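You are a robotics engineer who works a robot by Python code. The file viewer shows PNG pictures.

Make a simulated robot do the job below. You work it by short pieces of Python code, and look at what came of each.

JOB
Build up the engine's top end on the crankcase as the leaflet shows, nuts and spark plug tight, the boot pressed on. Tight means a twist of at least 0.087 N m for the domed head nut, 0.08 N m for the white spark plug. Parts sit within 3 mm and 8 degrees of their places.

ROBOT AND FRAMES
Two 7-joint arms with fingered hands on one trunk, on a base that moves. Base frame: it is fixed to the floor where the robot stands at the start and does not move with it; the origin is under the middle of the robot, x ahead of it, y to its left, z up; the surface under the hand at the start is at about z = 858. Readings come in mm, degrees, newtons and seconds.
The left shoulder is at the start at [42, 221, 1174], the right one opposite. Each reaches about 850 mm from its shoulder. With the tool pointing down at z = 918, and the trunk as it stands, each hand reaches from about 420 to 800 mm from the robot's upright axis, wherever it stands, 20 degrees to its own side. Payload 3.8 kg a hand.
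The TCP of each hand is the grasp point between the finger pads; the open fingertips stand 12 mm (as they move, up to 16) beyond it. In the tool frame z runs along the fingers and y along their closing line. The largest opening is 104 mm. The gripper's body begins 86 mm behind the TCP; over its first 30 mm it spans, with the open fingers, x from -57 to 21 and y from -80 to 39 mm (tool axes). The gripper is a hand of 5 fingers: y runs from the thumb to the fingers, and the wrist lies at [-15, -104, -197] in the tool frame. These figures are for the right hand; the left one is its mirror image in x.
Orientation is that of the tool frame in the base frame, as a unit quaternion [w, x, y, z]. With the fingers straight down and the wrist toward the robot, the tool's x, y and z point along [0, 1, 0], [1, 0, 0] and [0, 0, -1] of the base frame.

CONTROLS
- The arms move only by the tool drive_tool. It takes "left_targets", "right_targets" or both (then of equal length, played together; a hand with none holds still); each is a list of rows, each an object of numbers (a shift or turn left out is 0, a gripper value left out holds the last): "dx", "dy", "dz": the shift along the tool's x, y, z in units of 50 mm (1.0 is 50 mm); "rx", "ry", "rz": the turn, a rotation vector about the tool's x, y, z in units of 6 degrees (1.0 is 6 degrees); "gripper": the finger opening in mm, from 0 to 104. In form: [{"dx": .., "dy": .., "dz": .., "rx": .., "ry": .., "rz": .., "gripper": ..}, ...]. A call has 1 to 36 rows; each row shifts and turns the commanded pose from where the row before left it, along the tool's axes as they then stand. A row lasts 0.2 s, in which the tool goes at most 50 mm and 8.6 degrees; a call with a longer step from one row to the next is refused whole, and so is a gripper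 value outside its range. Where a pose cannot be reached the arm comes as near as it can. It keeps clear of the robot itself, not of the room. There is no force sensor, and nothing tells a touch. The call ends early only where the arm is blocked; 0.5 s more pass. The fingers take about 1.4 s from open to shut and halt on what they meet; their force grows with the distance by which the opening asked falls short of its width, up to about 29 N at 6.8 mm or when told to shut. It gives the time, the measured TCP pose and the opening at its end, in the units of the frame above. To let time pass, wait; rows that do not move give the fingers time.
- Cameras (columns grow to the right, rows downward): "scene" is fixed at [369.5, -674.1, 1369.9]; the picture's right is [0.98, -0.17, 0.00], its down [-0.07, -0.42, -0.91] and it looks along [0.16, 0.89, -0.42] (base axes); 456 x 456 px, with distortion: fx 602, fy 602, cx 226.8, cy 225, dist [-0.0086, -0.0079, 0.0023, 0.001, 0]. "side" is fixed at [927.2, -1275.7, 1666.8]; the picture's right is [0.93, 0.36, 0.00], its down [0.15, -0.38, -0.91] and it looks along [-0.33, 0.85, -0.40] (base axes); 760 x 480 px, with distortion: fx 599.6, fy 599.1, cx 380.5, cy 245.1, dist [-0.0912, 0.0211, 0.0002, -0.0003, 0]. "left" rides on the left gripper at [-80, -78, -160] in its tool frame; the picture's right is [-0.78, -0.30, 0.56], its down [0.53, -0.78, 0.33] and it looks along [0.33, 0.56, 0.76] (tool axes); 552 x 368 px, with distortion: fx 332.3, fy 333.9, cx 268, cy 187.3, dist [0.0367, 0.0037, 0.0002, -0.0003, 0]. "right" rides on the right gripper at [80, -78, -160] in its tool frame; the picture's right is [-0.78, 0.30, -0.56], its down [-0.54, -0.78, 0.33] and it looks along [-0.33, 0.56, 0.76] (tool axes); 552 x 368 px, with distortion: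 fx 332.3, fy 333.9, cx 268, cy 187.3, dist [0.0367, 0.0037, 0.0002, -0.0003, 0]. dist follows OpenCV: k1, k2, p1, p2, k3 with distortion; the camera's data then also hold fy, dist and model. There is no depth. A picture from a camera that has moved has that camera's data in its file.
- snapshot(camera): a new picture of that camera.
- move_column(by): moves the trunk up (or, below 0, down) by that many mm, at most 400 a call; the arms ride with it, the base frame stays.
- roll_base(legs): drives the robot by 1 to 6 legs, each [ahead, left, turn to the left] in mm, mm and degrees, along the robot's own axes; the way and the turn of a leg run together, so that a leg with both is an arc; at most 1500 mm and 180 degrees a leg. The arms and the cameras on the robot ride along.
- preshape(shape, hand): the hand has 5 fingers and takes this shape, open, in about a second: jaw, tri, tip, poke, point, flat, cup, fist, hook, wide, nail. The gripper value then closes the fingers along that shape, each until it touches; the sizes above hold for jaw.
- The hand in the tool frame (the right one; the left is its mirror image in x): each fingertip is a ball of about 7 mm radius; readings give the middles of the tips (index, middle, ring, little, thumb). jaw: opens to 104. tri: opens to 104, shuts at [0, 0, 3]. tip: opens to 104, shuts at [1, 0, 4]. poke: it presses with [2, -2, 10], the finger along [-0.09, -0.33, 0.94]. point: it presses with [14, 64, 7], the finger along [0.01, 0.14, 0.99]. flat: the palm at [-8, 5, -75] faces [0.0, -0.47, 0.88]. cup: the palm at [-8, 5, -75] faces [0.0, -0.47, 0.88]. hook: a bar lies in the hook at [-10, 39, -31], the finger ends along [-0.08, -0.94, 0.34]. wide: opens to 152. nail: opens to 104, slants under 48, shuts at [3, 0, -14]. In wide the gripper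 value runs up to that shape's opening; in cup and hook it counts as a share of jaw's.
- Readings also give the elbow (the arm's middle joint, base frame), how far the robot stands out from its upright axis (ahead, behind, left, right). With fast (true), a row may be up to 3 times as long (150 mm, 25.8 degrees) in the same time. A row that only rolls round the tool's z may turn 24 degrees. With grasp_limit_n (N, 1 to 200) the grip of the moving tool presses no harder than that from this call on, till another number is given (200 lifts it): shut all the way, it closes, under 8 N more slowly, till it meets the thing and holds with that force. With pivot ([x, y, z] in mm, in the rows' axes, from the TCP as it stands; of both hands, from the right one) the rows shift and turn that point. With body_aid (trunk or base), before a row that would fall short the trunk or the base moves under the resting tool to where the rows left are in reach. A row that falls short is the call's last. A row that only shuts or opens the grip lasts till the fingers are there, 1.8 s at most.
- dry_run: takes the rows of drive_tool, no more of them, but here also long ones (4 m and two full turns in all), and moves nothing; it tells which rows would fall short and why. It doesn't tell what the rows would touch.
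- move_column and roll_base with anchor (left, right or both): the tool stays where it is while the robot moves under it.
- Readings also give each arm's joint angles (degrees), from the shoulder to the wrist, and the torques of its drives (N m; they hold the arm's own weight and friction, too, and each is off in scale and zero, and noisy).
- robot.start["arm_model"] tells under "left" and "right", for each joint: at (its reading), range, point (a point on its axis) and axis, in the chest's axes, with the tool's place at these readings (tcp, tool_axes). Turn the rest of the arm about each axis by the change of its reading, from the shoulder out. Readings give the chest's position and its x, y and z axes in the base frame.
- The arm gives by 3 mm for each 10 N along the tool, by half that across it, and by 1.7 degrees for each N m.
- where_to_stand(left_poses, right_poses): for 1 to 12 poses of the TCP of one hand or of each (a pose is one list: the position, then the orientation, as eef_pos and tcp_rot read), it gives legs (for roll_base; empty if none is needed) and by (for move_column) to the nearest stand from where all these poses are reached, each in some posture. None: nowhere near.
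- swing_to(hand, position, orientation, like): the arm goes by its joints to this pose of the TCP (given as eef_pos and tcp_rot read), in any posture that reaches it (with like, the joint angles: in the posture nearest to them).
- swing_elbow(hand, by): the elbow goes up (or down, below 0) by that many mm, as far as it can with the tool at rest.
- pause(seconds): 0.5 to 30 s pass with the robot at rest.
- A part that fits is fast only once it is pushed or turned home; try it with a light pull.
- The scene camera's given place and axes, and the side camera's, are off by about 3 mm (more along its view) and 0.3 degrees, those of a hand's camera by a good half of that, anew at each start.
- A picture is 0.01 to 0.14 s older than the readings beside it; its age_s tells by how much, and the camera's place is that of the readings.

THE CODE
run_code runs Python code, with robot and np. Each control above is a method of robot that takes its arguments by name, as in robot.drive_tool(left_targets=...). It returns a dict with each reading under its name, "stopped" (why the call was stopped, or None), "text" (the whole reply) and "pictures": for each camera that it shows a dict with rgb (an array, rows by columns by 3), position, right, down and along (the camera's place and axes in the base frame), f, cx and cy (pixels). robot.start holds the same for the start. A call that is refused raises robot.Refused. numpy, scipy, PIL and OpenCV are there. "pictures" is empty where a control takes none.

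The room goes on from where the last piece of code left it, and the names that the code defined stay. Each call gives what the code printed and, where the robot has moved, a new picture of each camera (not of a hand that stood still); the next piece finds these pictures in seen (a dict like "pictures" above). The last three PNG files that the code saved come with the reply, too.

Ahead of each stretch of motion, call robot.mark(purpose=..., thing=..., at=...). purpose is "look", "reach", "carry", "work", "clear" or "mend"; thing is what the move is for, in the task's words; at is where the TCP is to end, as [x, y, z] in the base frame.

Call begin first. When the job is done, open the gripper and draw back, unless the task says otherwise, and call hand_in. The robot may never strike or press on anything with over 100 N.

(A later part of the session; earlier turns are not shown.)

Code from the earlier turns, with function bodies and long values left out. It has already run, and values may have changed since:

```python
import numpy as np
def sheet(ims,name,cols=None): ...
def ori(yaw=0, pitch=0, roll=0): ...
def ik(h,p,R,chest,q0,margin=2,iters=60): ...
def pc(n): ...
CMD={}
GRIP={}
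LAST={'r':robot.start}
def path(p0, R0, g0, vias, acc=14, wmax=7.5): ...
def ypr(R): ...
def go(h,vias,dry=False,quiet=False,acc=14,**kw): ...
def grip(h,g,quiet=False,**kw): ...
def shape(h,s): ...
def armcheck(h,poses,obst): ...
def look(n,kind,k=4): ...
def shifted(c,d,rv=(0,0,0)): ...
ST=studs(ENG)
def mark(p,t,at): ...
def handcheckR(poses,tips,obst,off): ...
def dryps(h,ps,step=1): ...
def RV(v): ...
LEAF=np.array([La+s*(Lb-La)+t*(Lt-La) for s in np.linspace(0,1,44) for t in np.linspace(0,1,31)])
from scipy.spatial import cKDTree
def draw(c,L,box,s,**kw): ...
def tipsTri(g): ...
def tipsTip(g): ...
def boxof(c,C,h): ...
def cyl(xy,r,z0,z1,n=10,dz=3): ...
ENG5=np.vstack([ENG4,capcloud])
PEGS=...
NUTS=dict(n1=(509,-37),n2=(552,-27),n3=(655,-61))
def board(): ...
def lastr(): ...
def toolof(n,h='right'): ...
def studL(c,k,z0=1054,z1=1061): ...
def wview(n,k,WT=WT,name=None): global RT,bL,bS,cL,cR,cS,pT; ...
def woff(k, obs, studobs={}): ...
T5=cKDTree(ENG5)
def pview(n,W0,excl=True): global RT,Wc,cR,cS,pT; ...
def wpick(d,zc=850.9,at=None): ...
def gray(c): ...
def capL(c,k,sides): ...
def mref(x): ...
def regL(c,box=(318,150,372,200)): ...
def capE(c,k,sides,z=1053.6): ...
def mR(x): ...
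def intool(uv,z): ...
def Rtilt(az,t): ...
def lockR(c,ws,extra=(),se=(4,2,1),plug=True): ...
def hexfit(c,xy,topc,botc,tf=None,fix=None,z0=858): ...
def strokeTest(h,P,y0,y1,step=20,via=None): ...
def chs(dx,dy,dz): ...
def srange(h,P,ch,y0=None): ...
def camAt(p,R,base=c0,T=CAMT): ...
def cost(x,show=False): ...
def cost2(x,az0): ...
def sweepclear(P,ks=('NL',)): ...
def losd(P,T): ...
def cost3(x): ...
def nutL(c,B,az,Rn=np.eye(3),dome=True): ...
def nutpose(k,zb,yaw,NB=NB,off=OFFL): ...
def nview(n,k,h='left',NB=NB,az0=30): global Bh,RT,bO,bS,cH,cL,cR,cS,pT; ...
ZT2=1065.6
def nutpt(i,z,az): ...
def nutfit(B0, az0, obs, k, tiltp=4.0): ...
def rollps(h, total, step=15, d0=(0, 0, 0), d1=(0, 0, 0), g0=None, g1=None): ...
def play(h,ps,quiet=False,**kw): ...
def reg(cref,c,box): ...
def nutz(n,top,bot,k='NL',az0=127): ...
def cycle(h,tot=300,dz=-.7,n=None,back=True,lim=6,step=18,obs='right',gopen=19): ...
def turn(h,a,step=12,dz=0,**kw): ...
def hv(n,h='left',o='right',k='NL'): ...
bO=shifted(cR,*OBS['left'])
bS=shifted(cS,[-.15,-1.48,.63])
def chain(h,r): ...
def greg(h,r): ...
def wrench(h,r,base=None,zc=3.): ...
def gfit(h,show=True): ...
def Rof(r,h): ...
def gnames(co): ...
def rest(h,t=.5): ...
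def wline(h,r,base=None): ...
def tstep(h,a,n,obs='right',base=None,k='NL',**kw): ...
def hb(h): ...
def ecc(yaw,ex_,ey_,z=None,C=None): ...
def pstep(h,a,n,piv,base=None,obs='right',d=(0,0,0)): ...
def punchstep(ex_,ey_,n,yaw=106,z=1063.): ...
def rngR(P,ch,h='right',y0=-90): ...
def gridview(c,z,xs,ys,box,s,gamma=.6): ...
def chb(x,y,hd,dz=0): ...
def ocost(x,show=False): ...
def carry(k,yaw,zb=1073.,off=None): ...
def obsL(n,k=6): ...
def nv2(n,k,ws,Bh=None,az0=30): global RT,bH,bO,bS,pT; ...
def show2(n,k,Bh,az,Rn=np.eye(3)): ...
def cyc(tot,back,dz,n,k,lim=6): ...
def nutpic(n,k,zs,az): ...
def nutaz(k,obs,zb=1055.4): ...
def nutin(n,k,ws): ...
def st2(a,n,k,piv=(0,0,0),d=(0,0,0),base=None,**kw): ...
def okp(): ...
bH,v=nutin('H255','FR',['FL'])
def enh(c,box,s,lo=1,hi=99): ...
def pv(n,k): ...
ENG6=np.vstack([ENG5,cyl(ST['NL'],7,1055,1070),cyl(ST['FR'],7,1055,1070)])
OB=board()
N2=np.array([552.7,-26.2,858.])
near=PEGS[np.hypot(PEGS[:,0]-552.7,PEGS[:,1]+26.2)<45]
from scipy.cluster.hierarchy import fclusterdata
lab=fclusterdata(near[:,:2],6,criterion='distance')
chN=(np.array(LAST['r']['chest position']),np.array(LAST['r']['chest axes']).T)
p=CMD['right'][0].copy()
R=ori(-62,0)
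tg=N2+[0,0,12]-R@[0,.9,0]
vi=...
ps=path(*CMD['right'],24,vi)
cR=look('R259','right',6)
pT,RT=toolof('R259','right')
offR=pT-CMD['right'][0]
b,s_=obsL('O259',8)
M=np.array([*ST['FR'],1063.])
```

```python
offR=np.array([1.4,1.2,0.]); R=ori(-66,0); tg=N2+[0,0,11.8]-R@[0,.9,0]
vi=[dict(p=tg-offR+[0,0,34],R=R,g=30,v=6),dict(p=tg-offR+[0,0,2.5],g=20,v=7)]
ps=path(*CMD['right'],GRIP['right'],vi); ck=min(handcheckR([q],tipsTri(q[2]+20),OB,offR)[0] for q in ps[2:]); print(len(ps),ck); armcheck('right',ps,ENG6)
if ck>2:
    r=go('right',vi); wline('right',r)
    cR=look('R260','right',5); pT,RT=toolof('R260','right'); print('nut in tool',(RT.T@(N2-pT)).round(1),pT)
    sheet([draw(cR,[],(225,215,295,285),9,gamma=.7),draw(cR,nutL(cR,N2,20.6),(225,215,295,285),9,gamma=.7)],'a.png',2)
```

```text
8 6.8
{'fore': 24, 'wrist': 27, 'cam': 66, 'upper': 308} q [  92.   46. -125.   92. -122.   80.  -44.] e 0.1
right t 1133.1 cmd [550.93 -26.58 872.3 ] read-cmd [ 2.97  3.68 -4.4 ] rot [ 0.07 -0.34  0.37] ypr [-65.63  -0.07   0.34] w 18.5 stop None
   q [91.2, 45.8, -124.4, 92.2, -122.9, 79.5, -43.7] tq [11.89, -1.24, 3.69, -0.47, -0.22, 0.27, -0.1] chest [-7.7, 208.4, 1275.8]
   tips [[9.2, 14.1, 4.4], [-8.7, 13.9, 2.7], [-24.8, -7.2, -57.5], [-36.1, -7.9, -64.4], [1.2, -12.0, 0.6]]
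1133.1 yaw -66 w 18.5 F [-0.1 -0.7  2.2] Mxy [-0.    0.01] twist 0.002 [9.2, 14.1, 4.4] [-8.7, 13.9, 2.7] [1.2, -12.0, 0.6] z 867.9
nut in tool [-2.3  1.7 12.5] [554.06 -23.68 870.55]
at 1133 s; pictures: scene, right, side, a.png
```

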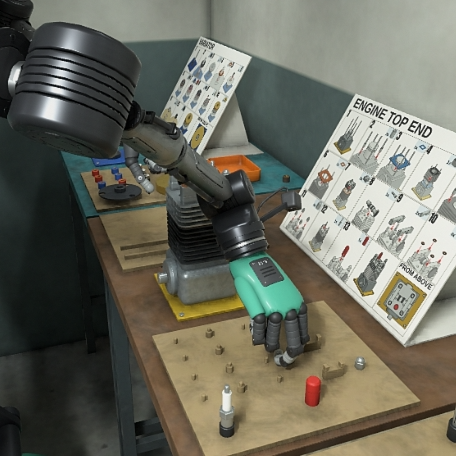

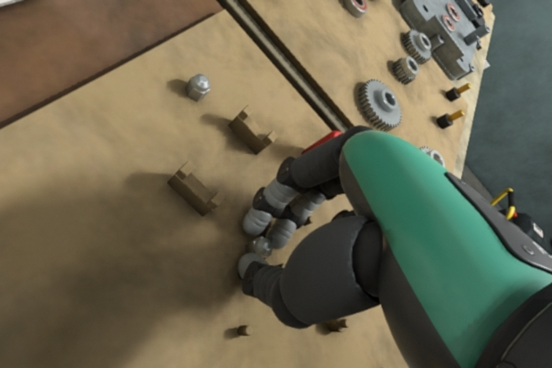

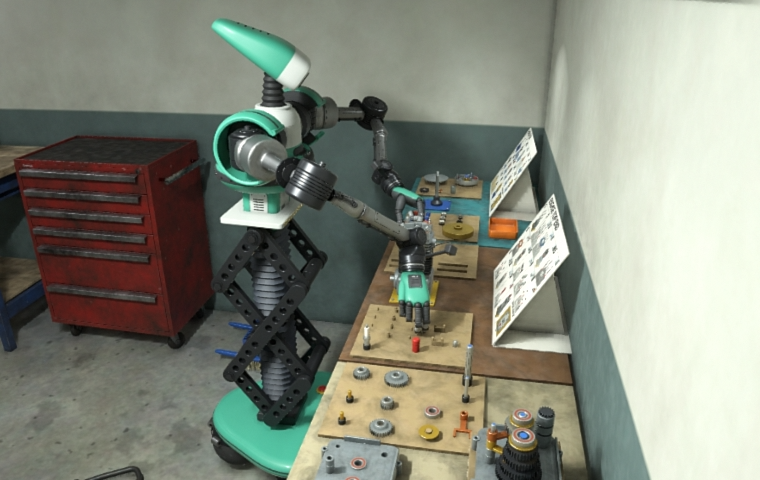

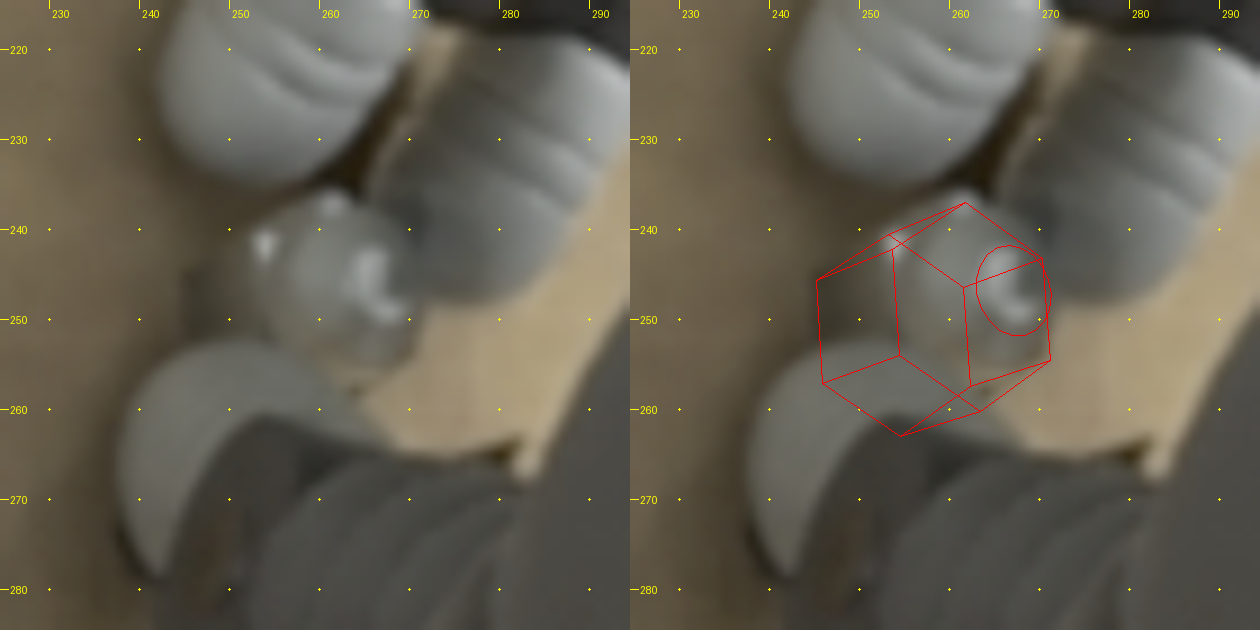

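```python
R=CMD['right'][1]
go('right',[dict(p=CMD['right'][0]+R@[-2.2,.6,0]+[0,0,.6],v=3)],quiet=True)
r=grip('right',2.5,quiet=True,grasp_limit_n=6); wline('right',r)
cR=look('R261','right',5); pT,RT=toolof('R261','right'); print('nut in tool',(RT.T@(N2-pT)).round(1),pT)
sheet([draw(cR,[],(225,215,295,285),9,gamma=.7),draw(cR,nutL(cR,N2,20.6),(225,215,295,285),9,gamma=.7)],'a.png',2)
```

```text
1135.3 yaw -66 w 6.0 F [-0.5 -0.6 -0.2] Mxy [-0.  0.] twist -0.024 [7.3, 8.5, 3.8] [-9.1, 9.0, 3.2] [1.1, -10.4, 3.0] z 869.5
nut in tool [ 1.   2.3 12.8] [550.81 -24.54 870.81]
at 1135 s; pictures: scene, right, side, a.png
```

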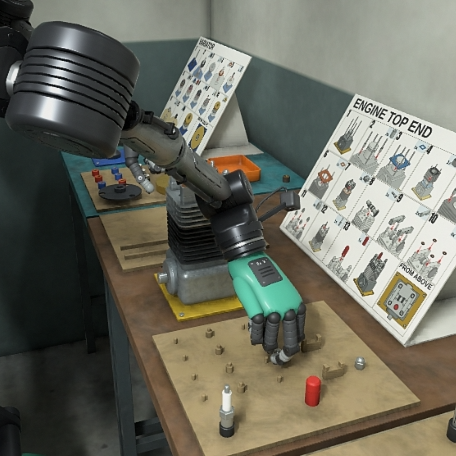

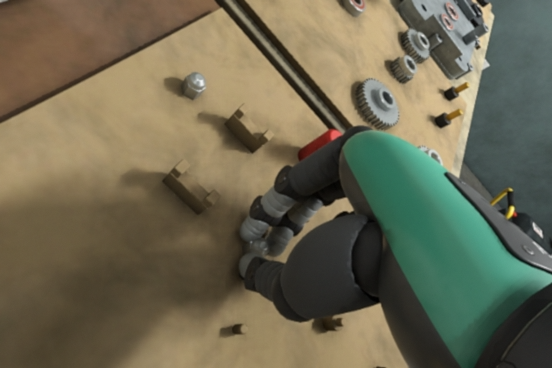

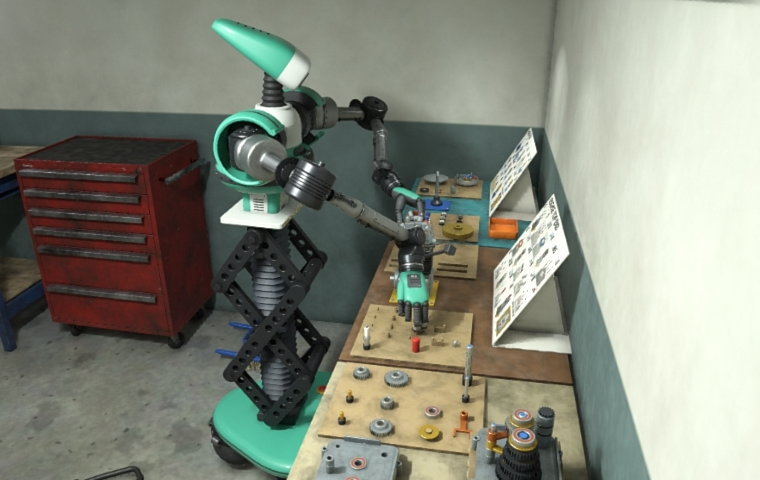

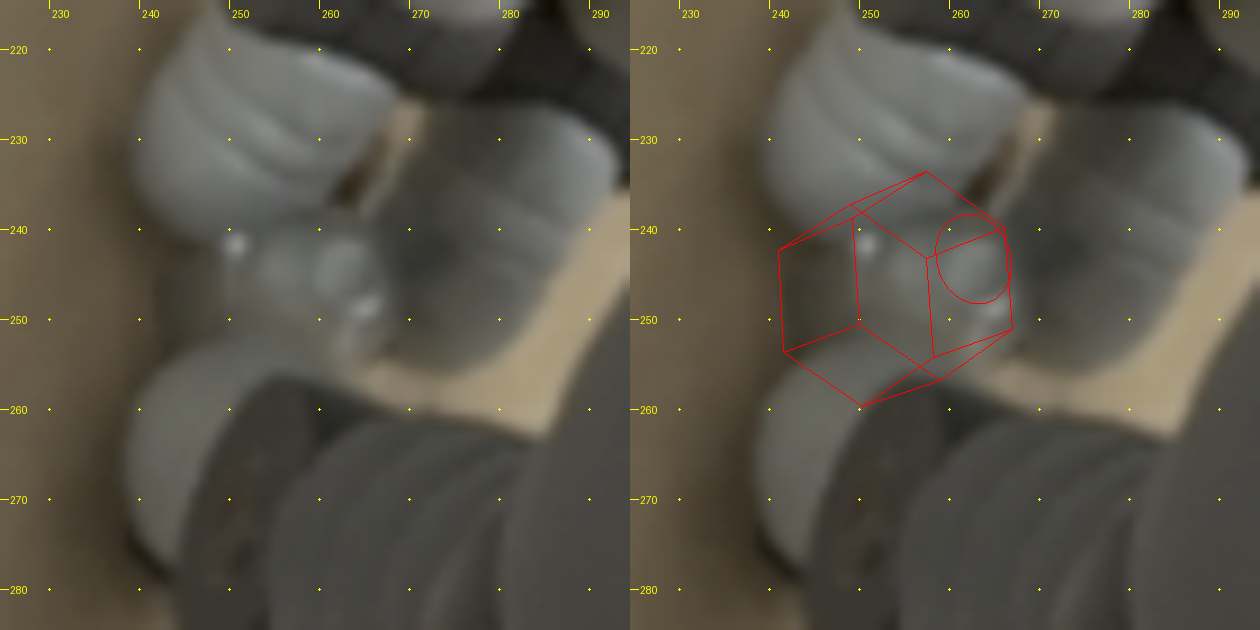

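```python
NBR=np.array([0,.7,12.2]); offR=np.array([.5,2.2,.5]); p0=CMD['right'][0].copy(); R=ori(38,0); p=np.array([*ST['FL'],1072.5])-R@NBR-offR
vi=[dict(p=p0+[0,0,2.4],v=1.2),dict(p=p0+[0,-2,34],v=14),dict(p=np.array([546,-22,1010.]),R=ori(-32,0),v=34),dict(p=np.array([522,80,1108.]),R=ori(14,0),v=34),dict(p=p+[3,-22,18],R=R,v=26),dict(p=p,v=9)]
ps=path(*CMD['right'],GRIP['right'],vi); ck=handcheckR(ps[6:],tipsTri(5),np.vstack([ENG6,LEAF,OB]),offR); print(len(ps),ck,dryps('right',ps)[:40]); armcheck('right',ps,ENG6)
print('nut clearance',min(cKDTree(ENG6).query(q[0]+offR+[0,0,-9])[0] for q in ps[:-3]) if 'cKDTree' in globals() else None)
if ck[0]>3:
    mark('carry','domed head nut',p); r=go('right',vi); r=rest('right'); dB=wline('right',r)
```

```text
24 (np.float64(12.8), 17, 19, array([ 497.,  215., 1062.])) every row is in reach
right fingertips a
{'fore': 25, 'wrist': 28, 'cam': 62, 'upper': 311} q [ 116.   49. -116.  117. -107.   49. -131.] e 0.1
nut clearance 25.39606937626229
right t 1140.6 cmd [ 497.93  214.03 1084.2 ] read-cmd [ 0.37  1.07 -0.6 ] rot [ 0.46 -0.1   0.56] ypr [38.56 -0.36  0.3 ] w 5.9 stop None
   q [112.3, 50.5, -111.4, 116.9, -107.9, 50.9, -132.3] tq [10.96, -2.21, 6.15, -2.37, -0.31, -0.6, -0.15] chest [-5.6, 209.7, 1274.0]
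   tips [[7.3, 7.8, 4.1], [-8.6, 8.2, 3.4], [-24.7, -3.8, -65.7], [-37.1, -6.4, -69.7], [-0.1, -11.2, 3.1]]
1141.1 yaw 38 w 5.9 F [-0.3 -0.4 -0.5] Mxy [-0.    0.01] twist 0.02 [7.3, 7.8, 4.1] [-8.6, 8.2, 3.4] [-0.1, -11.2, 3.1] z 1083.5
at 1141 s; pictures: scene, right, side
```

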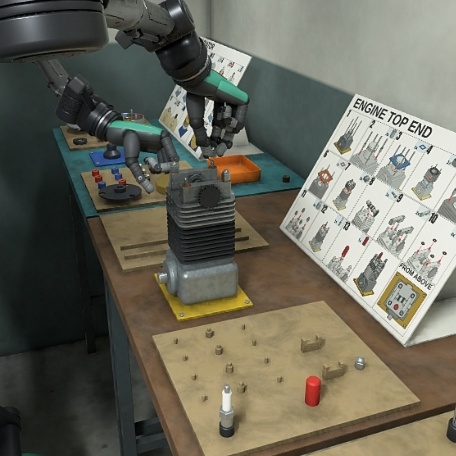

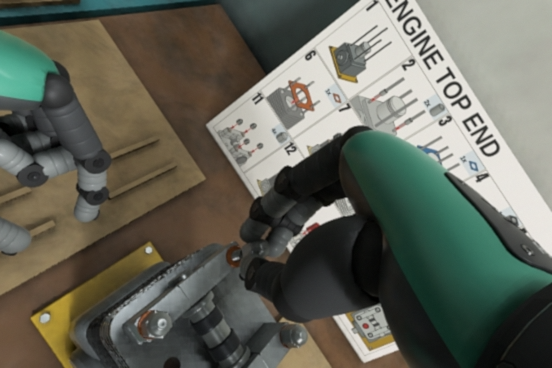

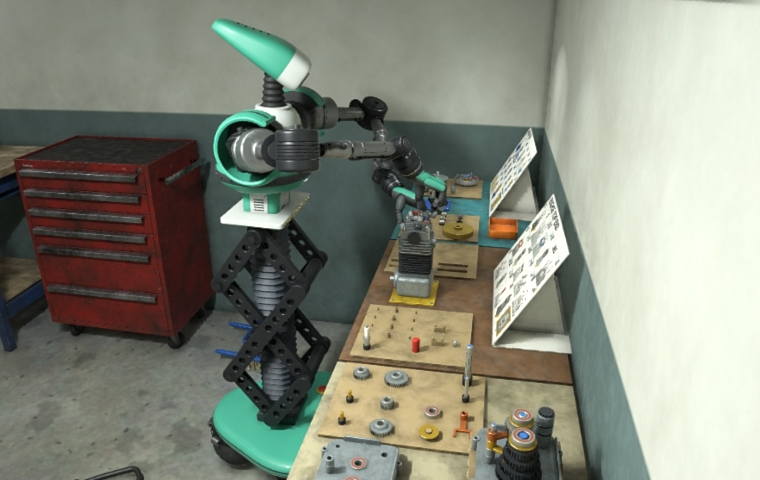

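```python
def nv3(n,k,wsO,wsH=None,Bh=None,az0=30):
    global bH,bO,bS,pT,RT
    c=look('R%d'%n,'right',6); bS=shifted(look('S%d'%n,'scene',6),[-.15,-1.48,.63]); b,_=obsL('L%d'%n,8); bO,_=lockR(b,wsO,se=(2.5,1.5,1))
    bH=lockR(c,wsH)[0] if wsH else c
    pT,RT=toolof('R%d'%n,'right'); pT=pT+bH['position']-c['position']; print('tool',pT,'off',pT-CMD['right'][0])
    if Bh is None: Bh=pT+RT@NBR
    az=ypr(RT)[0]+az0; print('pred',Bh-[*ST[k],ZT2]); show2(n,k,Bh,az)
nv3(262,'FL',['FL','NR'],az0=27)
```

```text
fit [ 1.63  0.09 -0.3   0.    0.01  0.01] sd [0.72 0.68 0.62 0.11 0.11 0.11]
 line res [-0.08, -0.25, -0.42]
tool [ 499.83  214.27 1084.28] off [1.9  0.25 0.08]
pred [ 1.46 -1.84  6.48]
at 1141 s; pictures: n262.png
```

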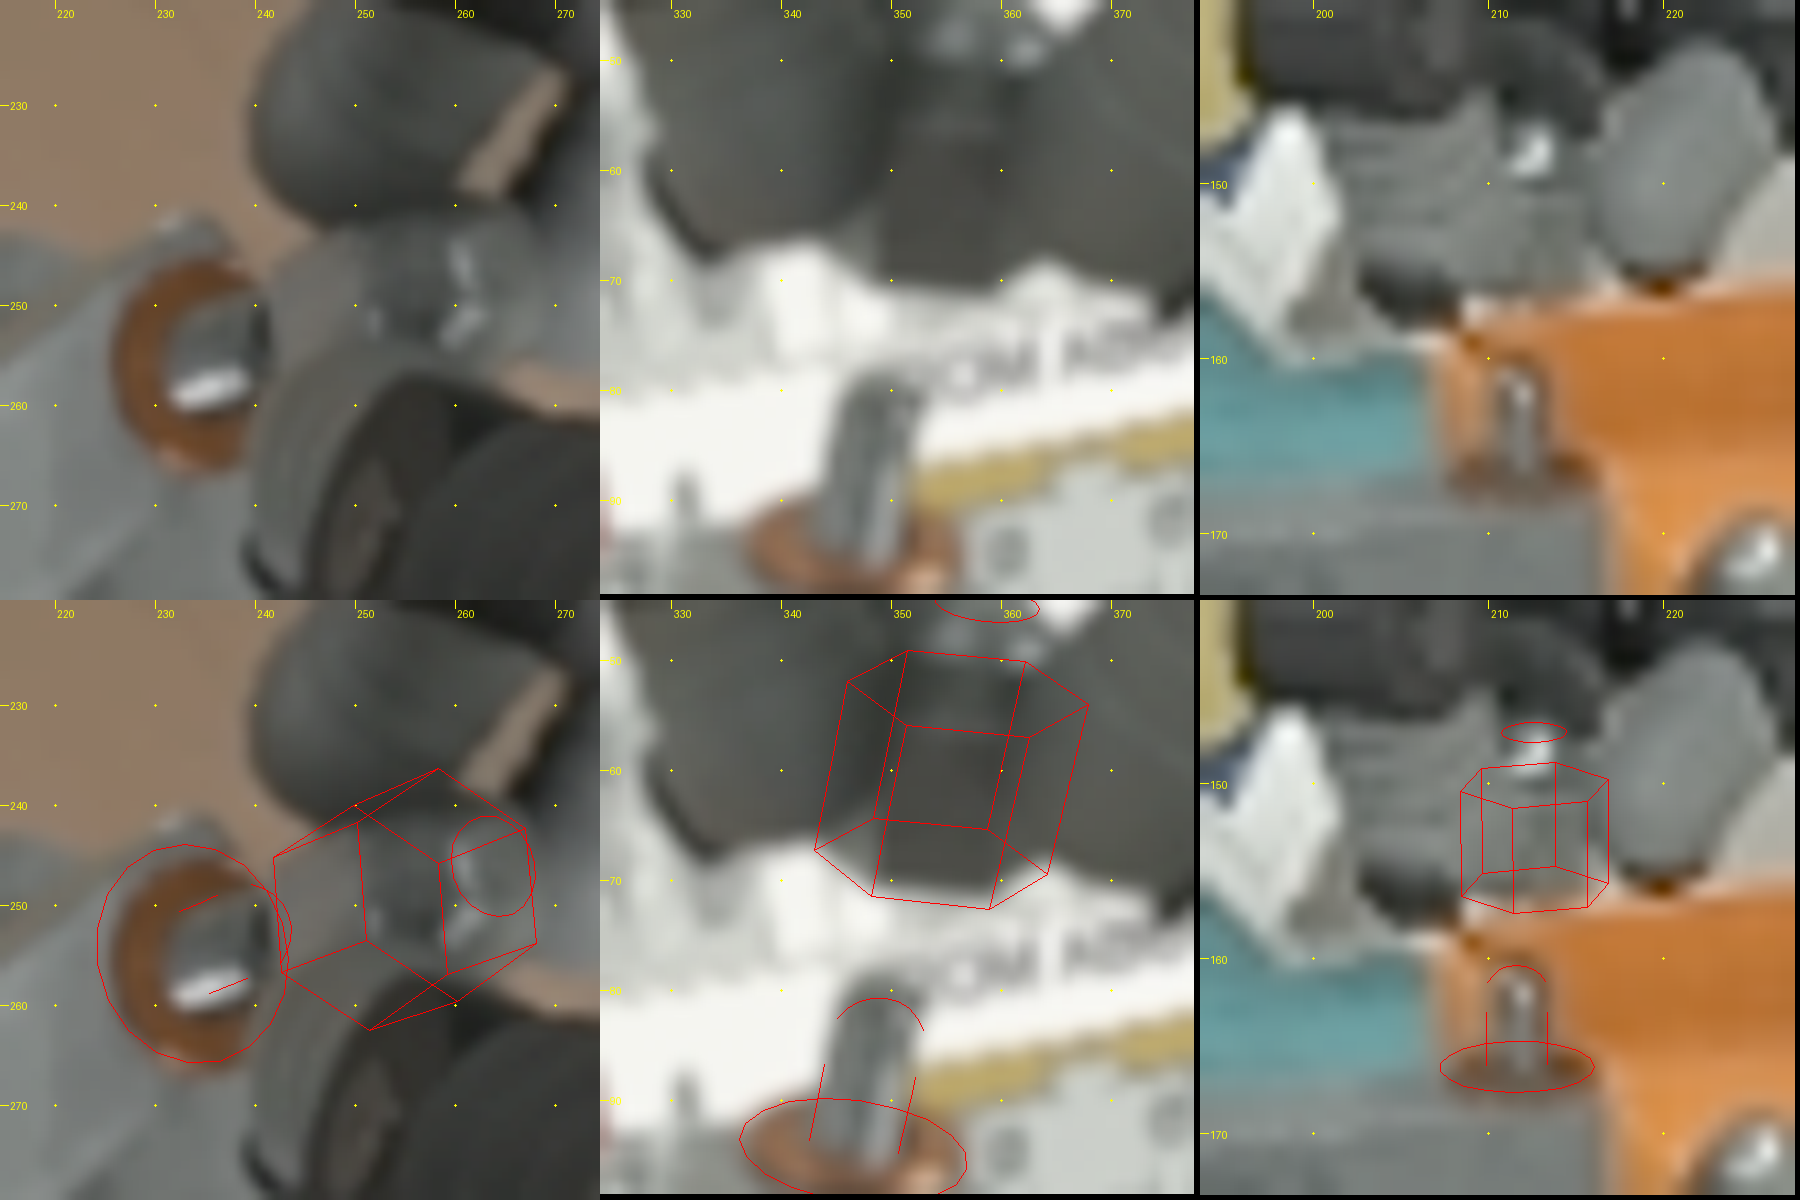

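```python
def pp(c,du,dv): b=dict(c); b['cx']=c['cx']+du; b['cy']=c['cy']+dv; return b
bH=pp(bH,1.3,1.0); bO=pp(bO,0,-.5)
x=nutfit(pT+RT@NBR,65,[(bO,(348.8,70.3),0),(bO,(359.3,71.3),0),(bO,(351.3,55.5),9.8),(bH,(264.7,246),None),(bH,(241.8,245.5),0),(bS,(211.3,156.7),0)],'FL',tiltp=3)
print('in tool',RT.T@(x[:3]-pT)); show2(262,'FL',x[:3],x[3],RV([x[4],x[5],0]))
```

```text
nut bottom - tip [ 0.79 -1.08  7.21] az 69.3 tilt [-0.3  0.3] sd [0.35 0.34 0.28 2.94 1.32 1.75] res [-0.5  0.3 -0.1  0.1  0.2 -0.6 -0.2 -0.1  0.2  0.5 -0.1  0.1]
in tool [ 1.02  0.65 11.48]
at 1141 s; pictures: n262.png
```

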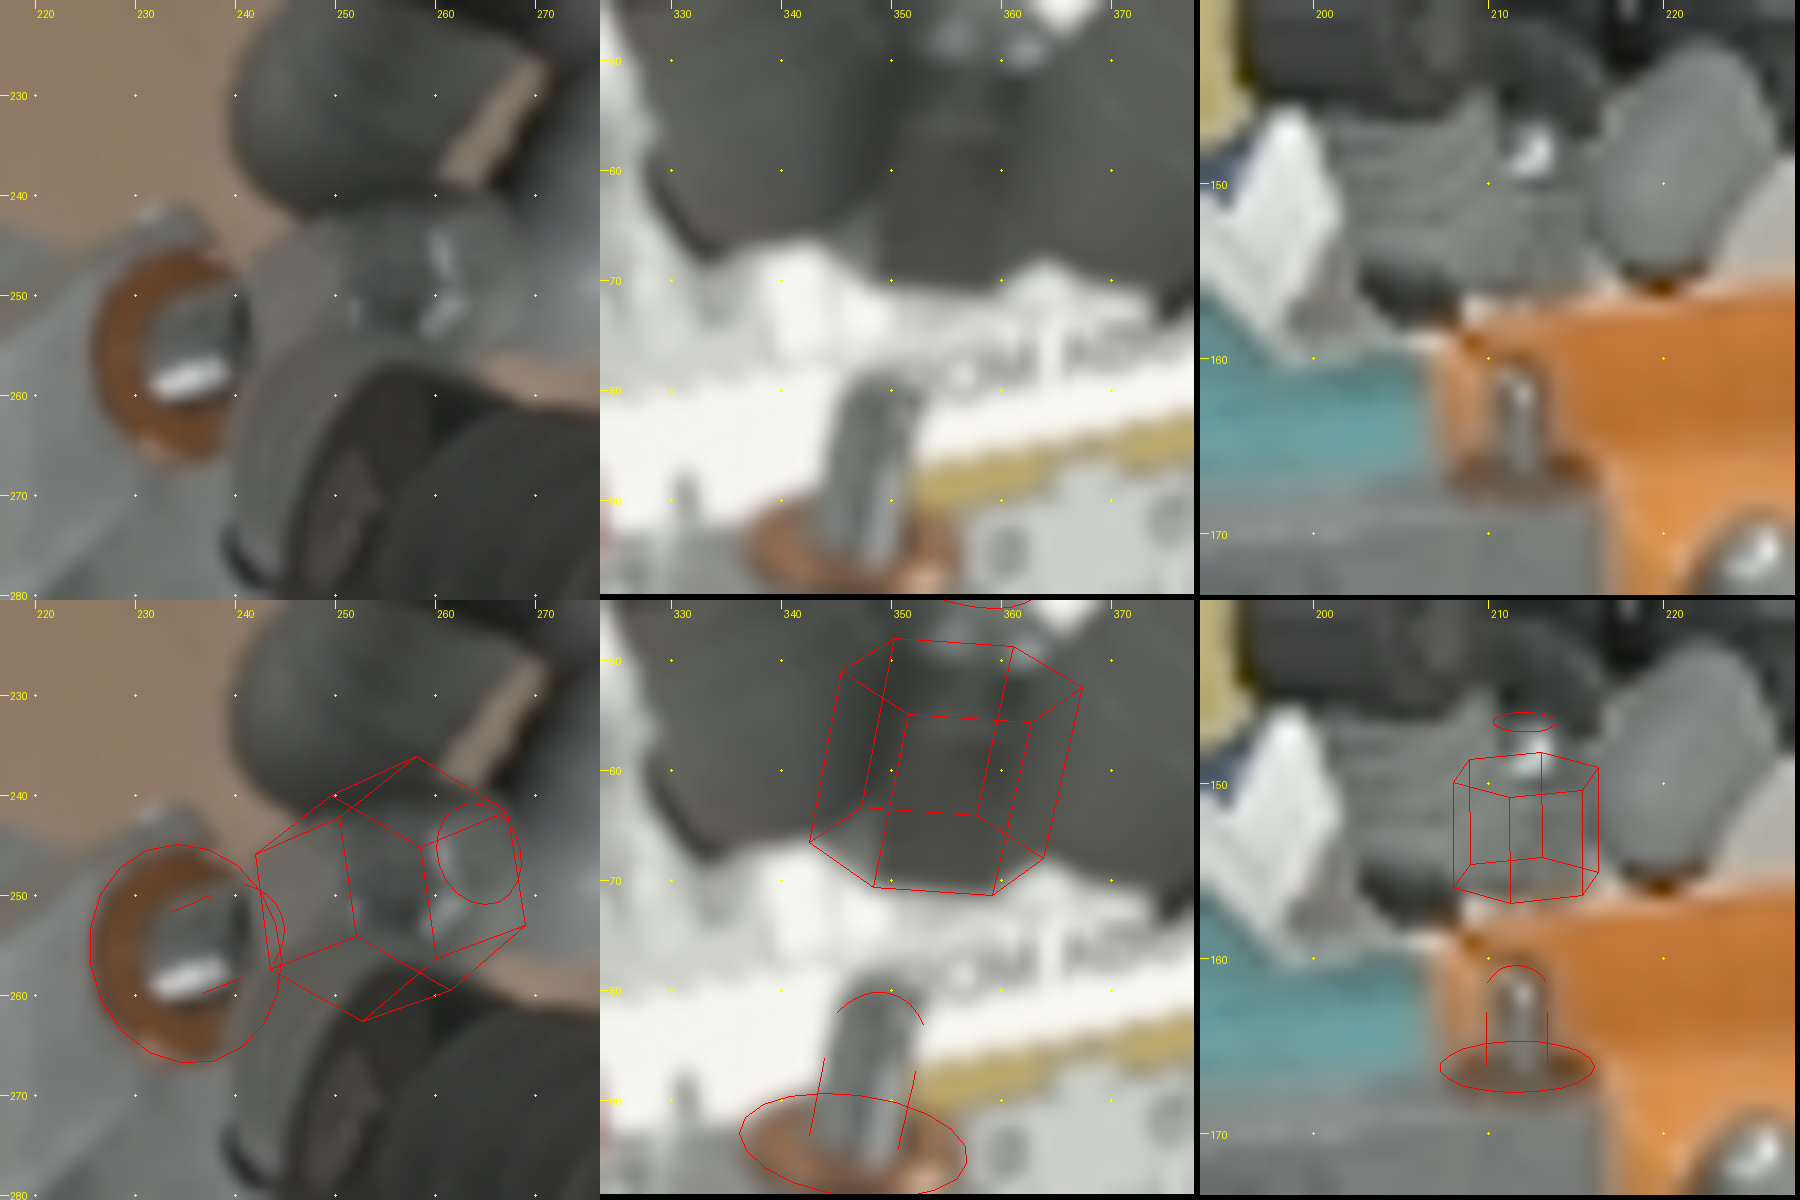

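```python
p0=CMD['right'][0].copy(); d=np.array([-1.2,.6,0]); mark('carry','domed head nut',p0+d+[0,0,-16])
r=go('right',[dict(p=p0+d+[0,0,-4],v=4),dict(p=p0+d+[0,0,-11.5],v=3)],quiet=True); wline('right',r,dB)
F=Rof(r,'right').T@wrench('right',r,dB)[0][:3]
if F[2]<1.5:
    r=go('right',[dict(p=np.array([*(ST['FL']-np.array([1.2,1.7])),p0[2]-17]),v=3)],quiet=True); wline('right',r,dB)
NBR=np.array([.3,.7,11.6]); nv3(263,'FL',['NR'],az0=31); print(CMD['right'][0],r["right joints allow a turn about the tool's z of"])
```

```text
1142.3 yaw 38 w 5.9 F [ 1.6 -0.1  1.6] Mxy [-0.01 -0.  ] twist 0.016 [7.3, 7.8, 4.1] [-9.5, 9.3, 3.2] [-0.6, -10.3, 1.7] z 1071.9
fit [ 1.29  0.53  0.02  0.03 -0.02 -0.  ] sd [0.91 0.98 0.83 0.12 0.12 0.12]
 line res [-0.13, -0.31]
tool [ 498.61  216.57 1072.08] off [ 1.88  1.94 -0.62]
pred [ 0.04  0.69 -5.11]
[ 496.73  214.63 1072.7 ] [330.0, -20.0]
at 1142 s; pictures: scene, right, side, n263.png
```

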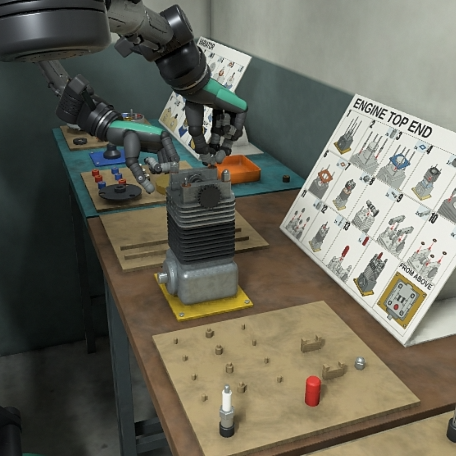

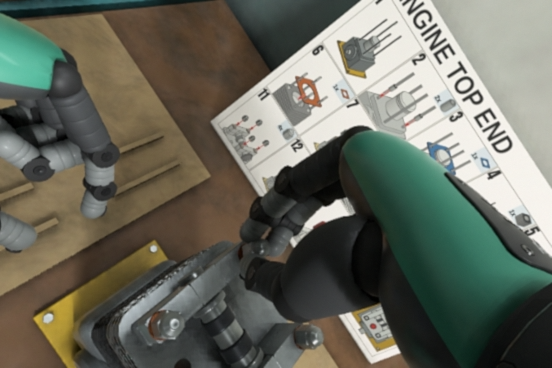

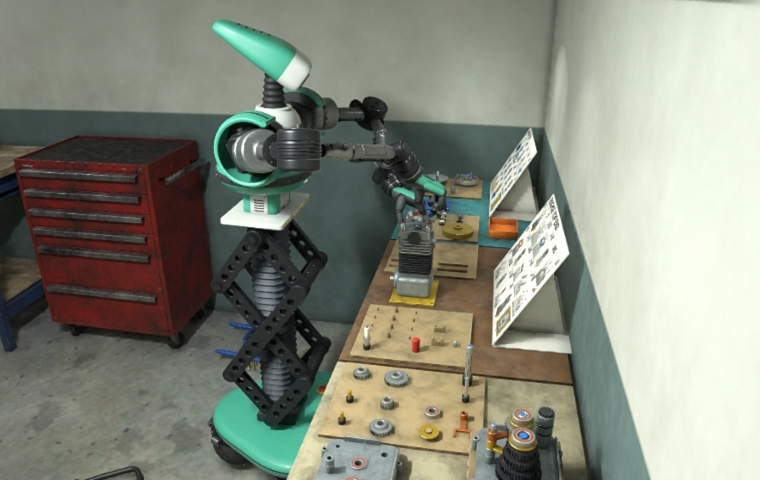

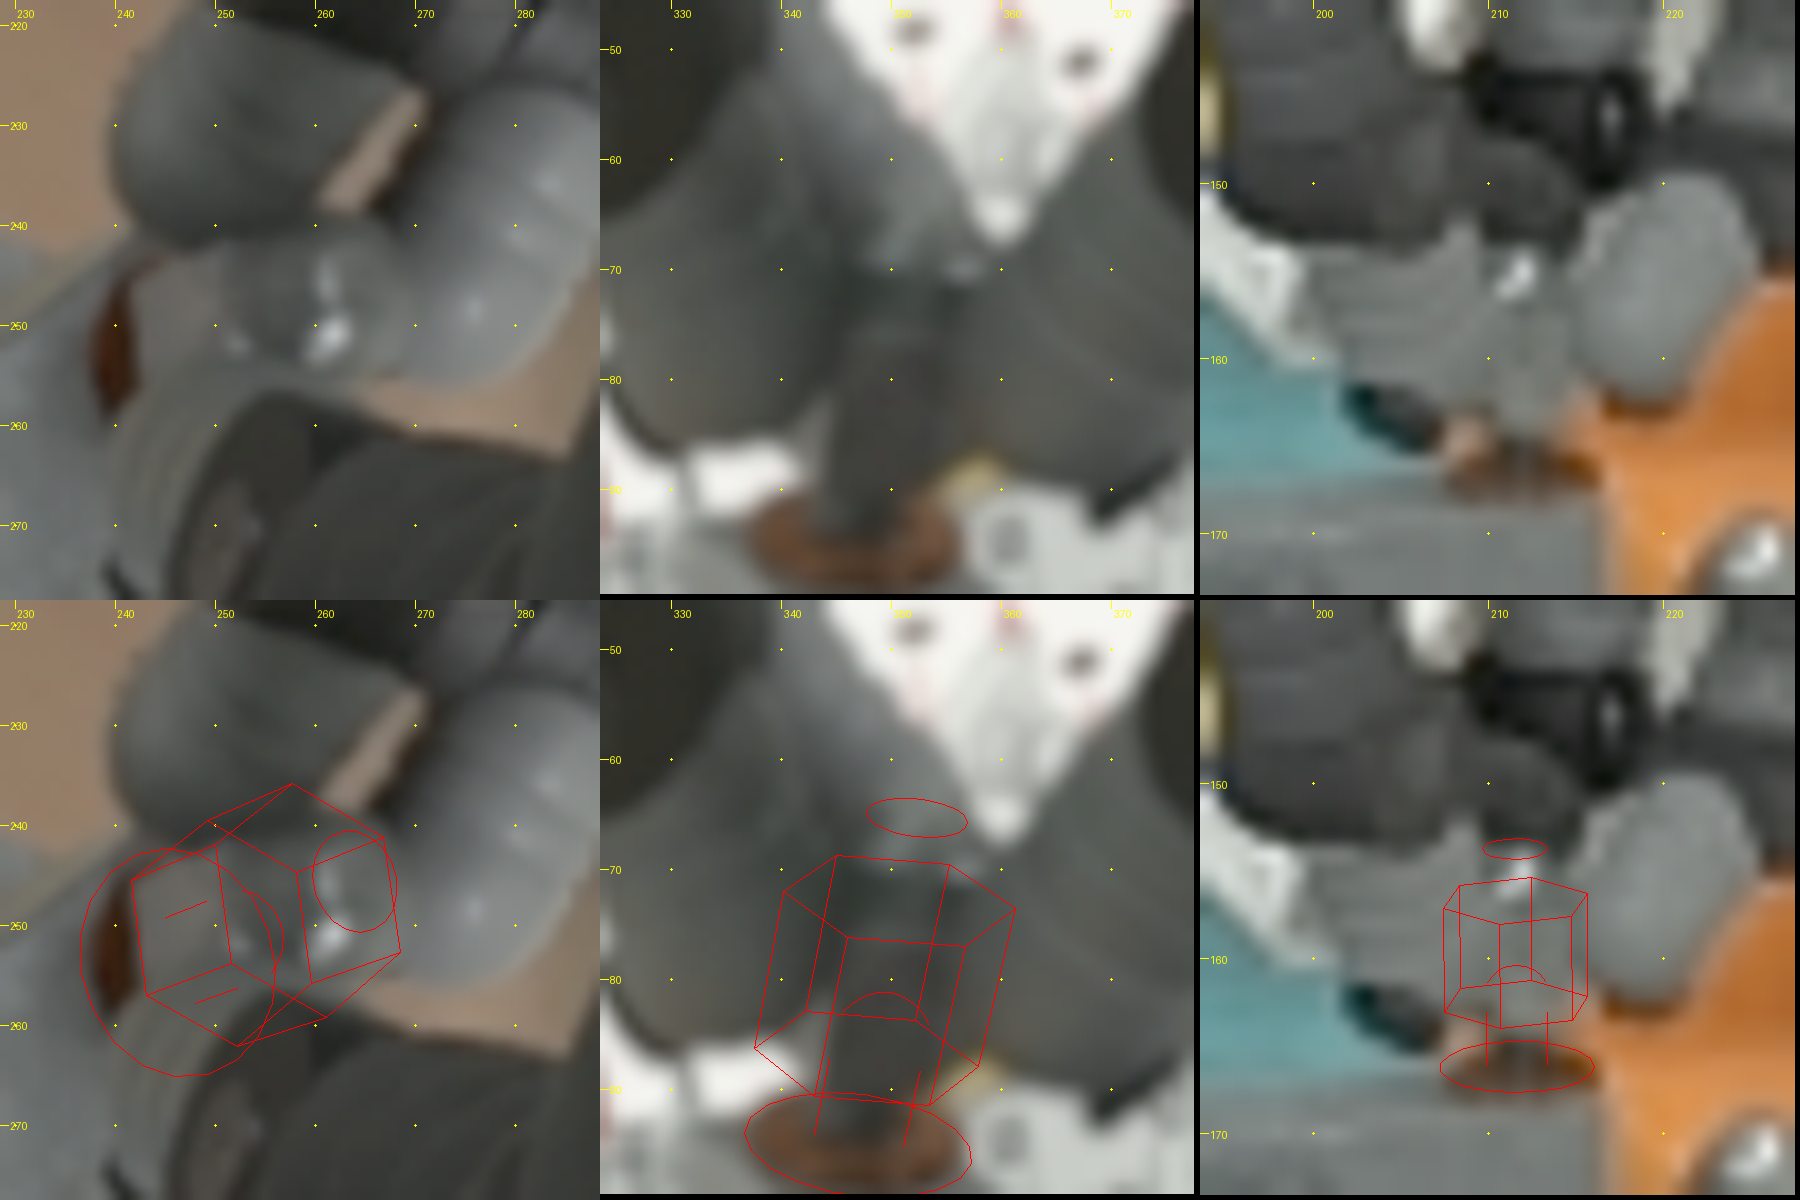

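```python
CF=np.array([497.6,214.3,1067.9]); mark('work','domed head nut',CF)
r=go('right',[dict(p=CF,v=3)],quiet=True); wline('right',r,dB); IM=pv('264a','FL')
F=Rof(r,'right').T@wrench('right',r,dB)[0][:3]; ps=rollps('right',322,18,d0=(0,0,-.6)); t=dryps('right',ps)[:22]; print(t)
if F[2]>2 and t.startswith('every'):
    r=play('right',ps,quiet=True); wline('right',r); IM+=pv('264b','FL')
sheet(IM,'a.png',4)
```

```text
1143.0 yaw 38 w 6.2 F [1.4 1.6 5.6] Mxy [ 0.   -0.01] twist -0.066 [7.3, 7.8, 4.1] [-9.4, 8.1, 3.2] [0.2, -11.4, 2.7] z 1070.5
every row is in reach

1147.7 yaw 76 w 6.1 F [1.6 2.6 2.3] Mxy [ 0. -0.] twist 0.011 [9.2, 6.6, 3.1] [-9.4, 8.1, 3.2] [0.1, -10.8, 1.5] z 1066.4
at 1148 s; pictures: scene, right, side, a.png
```

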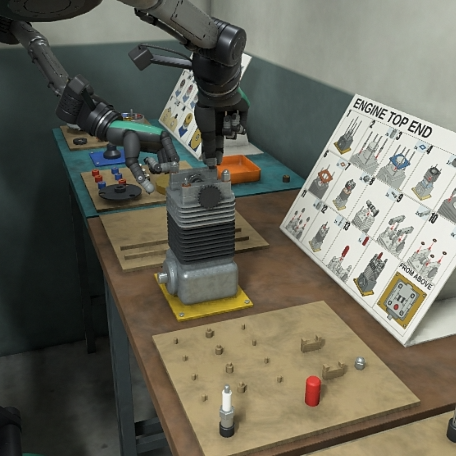

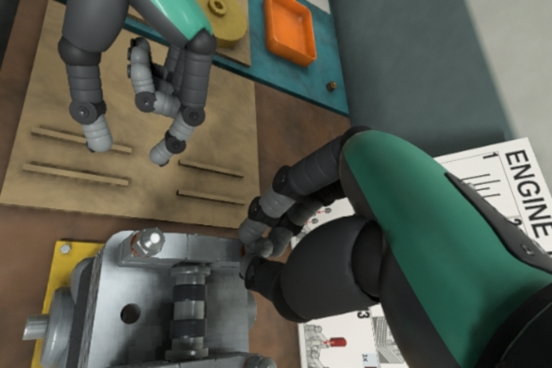

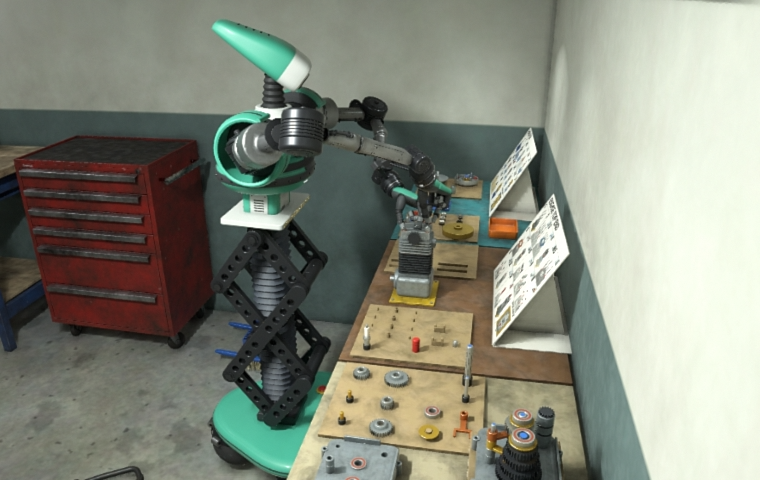

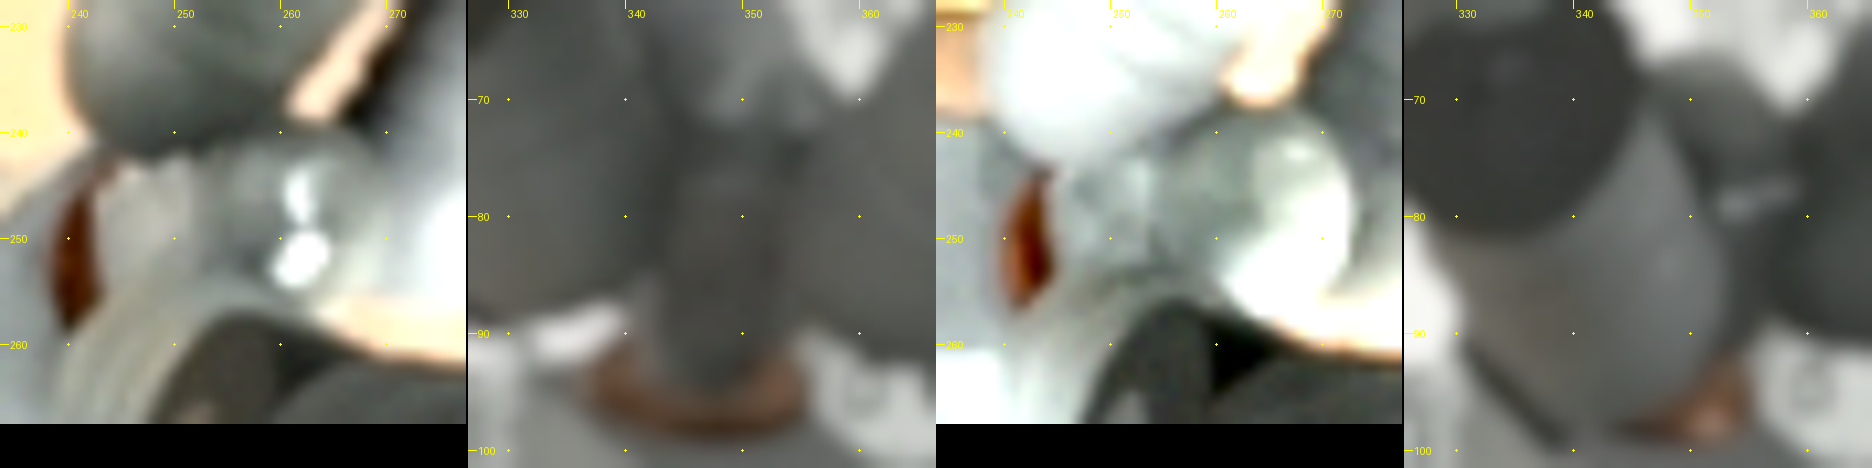

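```python
def cyc(tot,back,dz,n,k,d1=(0,0,0),ask=2.5):
    h='right'; r=grip(h,ask,quiet=True,grasp_limit_n=6); wline(h,r); t0=r[h+'_fingertips']
    if r[h+'_gripper_width']<1.5: print('HARD SQUEEZE'); return False,pv('%ss'%n,k)
    r=play(h,rollps(h,tot,18,d0=(0,0,dz)),quiet=True); wline(h,r); t1=r[h+'_fingertips']; ims=pv('%se'%n,k)
    if t1[4][1]>-5 or min(t1[0][1],t1[1][1])<0: print('FINGERS CROSSED - not opening'); return False,ims
    if back is None: return True,ims
    grip(h,19,quiet=True)
    if back: play(h,rollps(h,-back,23,d1=d1),quiet=True)
    return True,ims+pv(n,k)
grip('right',19,quiet=True); play('right',rollps('right',-300,23,d1=(.2,-1.2,-.6)),quiet=True); IM=pv(265,'FL')
ok,ims=cyc(300,300,-.5,266,'FL'); IM+=ims
sheet(IM,'a.png',4); print(CMD['right'][0])
print('dome',reg(pc('O265'),pc('O266'),(344,66,360,76)),'cap',reg(pc('O265'),pc('O266'),(330,95,362,112)))
```

```text
1154.0 yaw 16 w 7.2 F [-0.4 -0.2 -0.6] Mxy [ 0. -0.] twist 0.001 [9.0, 11.7, 4.2] [-8.9, 7.8, 2.7] [-0.1, -11.4, 3.1] z 1065.1
1158.5 yaw 76 w 5.6 F [-1.1  0.2  0.8] Mxy [ 0. -0.] twist 0.04 [8.1, 5.6, 3.2] [-8.6, 7.0, 3.4] [1.1, -7.9, 2.7] z 1064.2
[ 497.8  213.1 1066.2]
dome [-0.19  1.26] cap [ 0.38 -0.33]
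at 1164 s; pictures: scene, right, side, a.png
```

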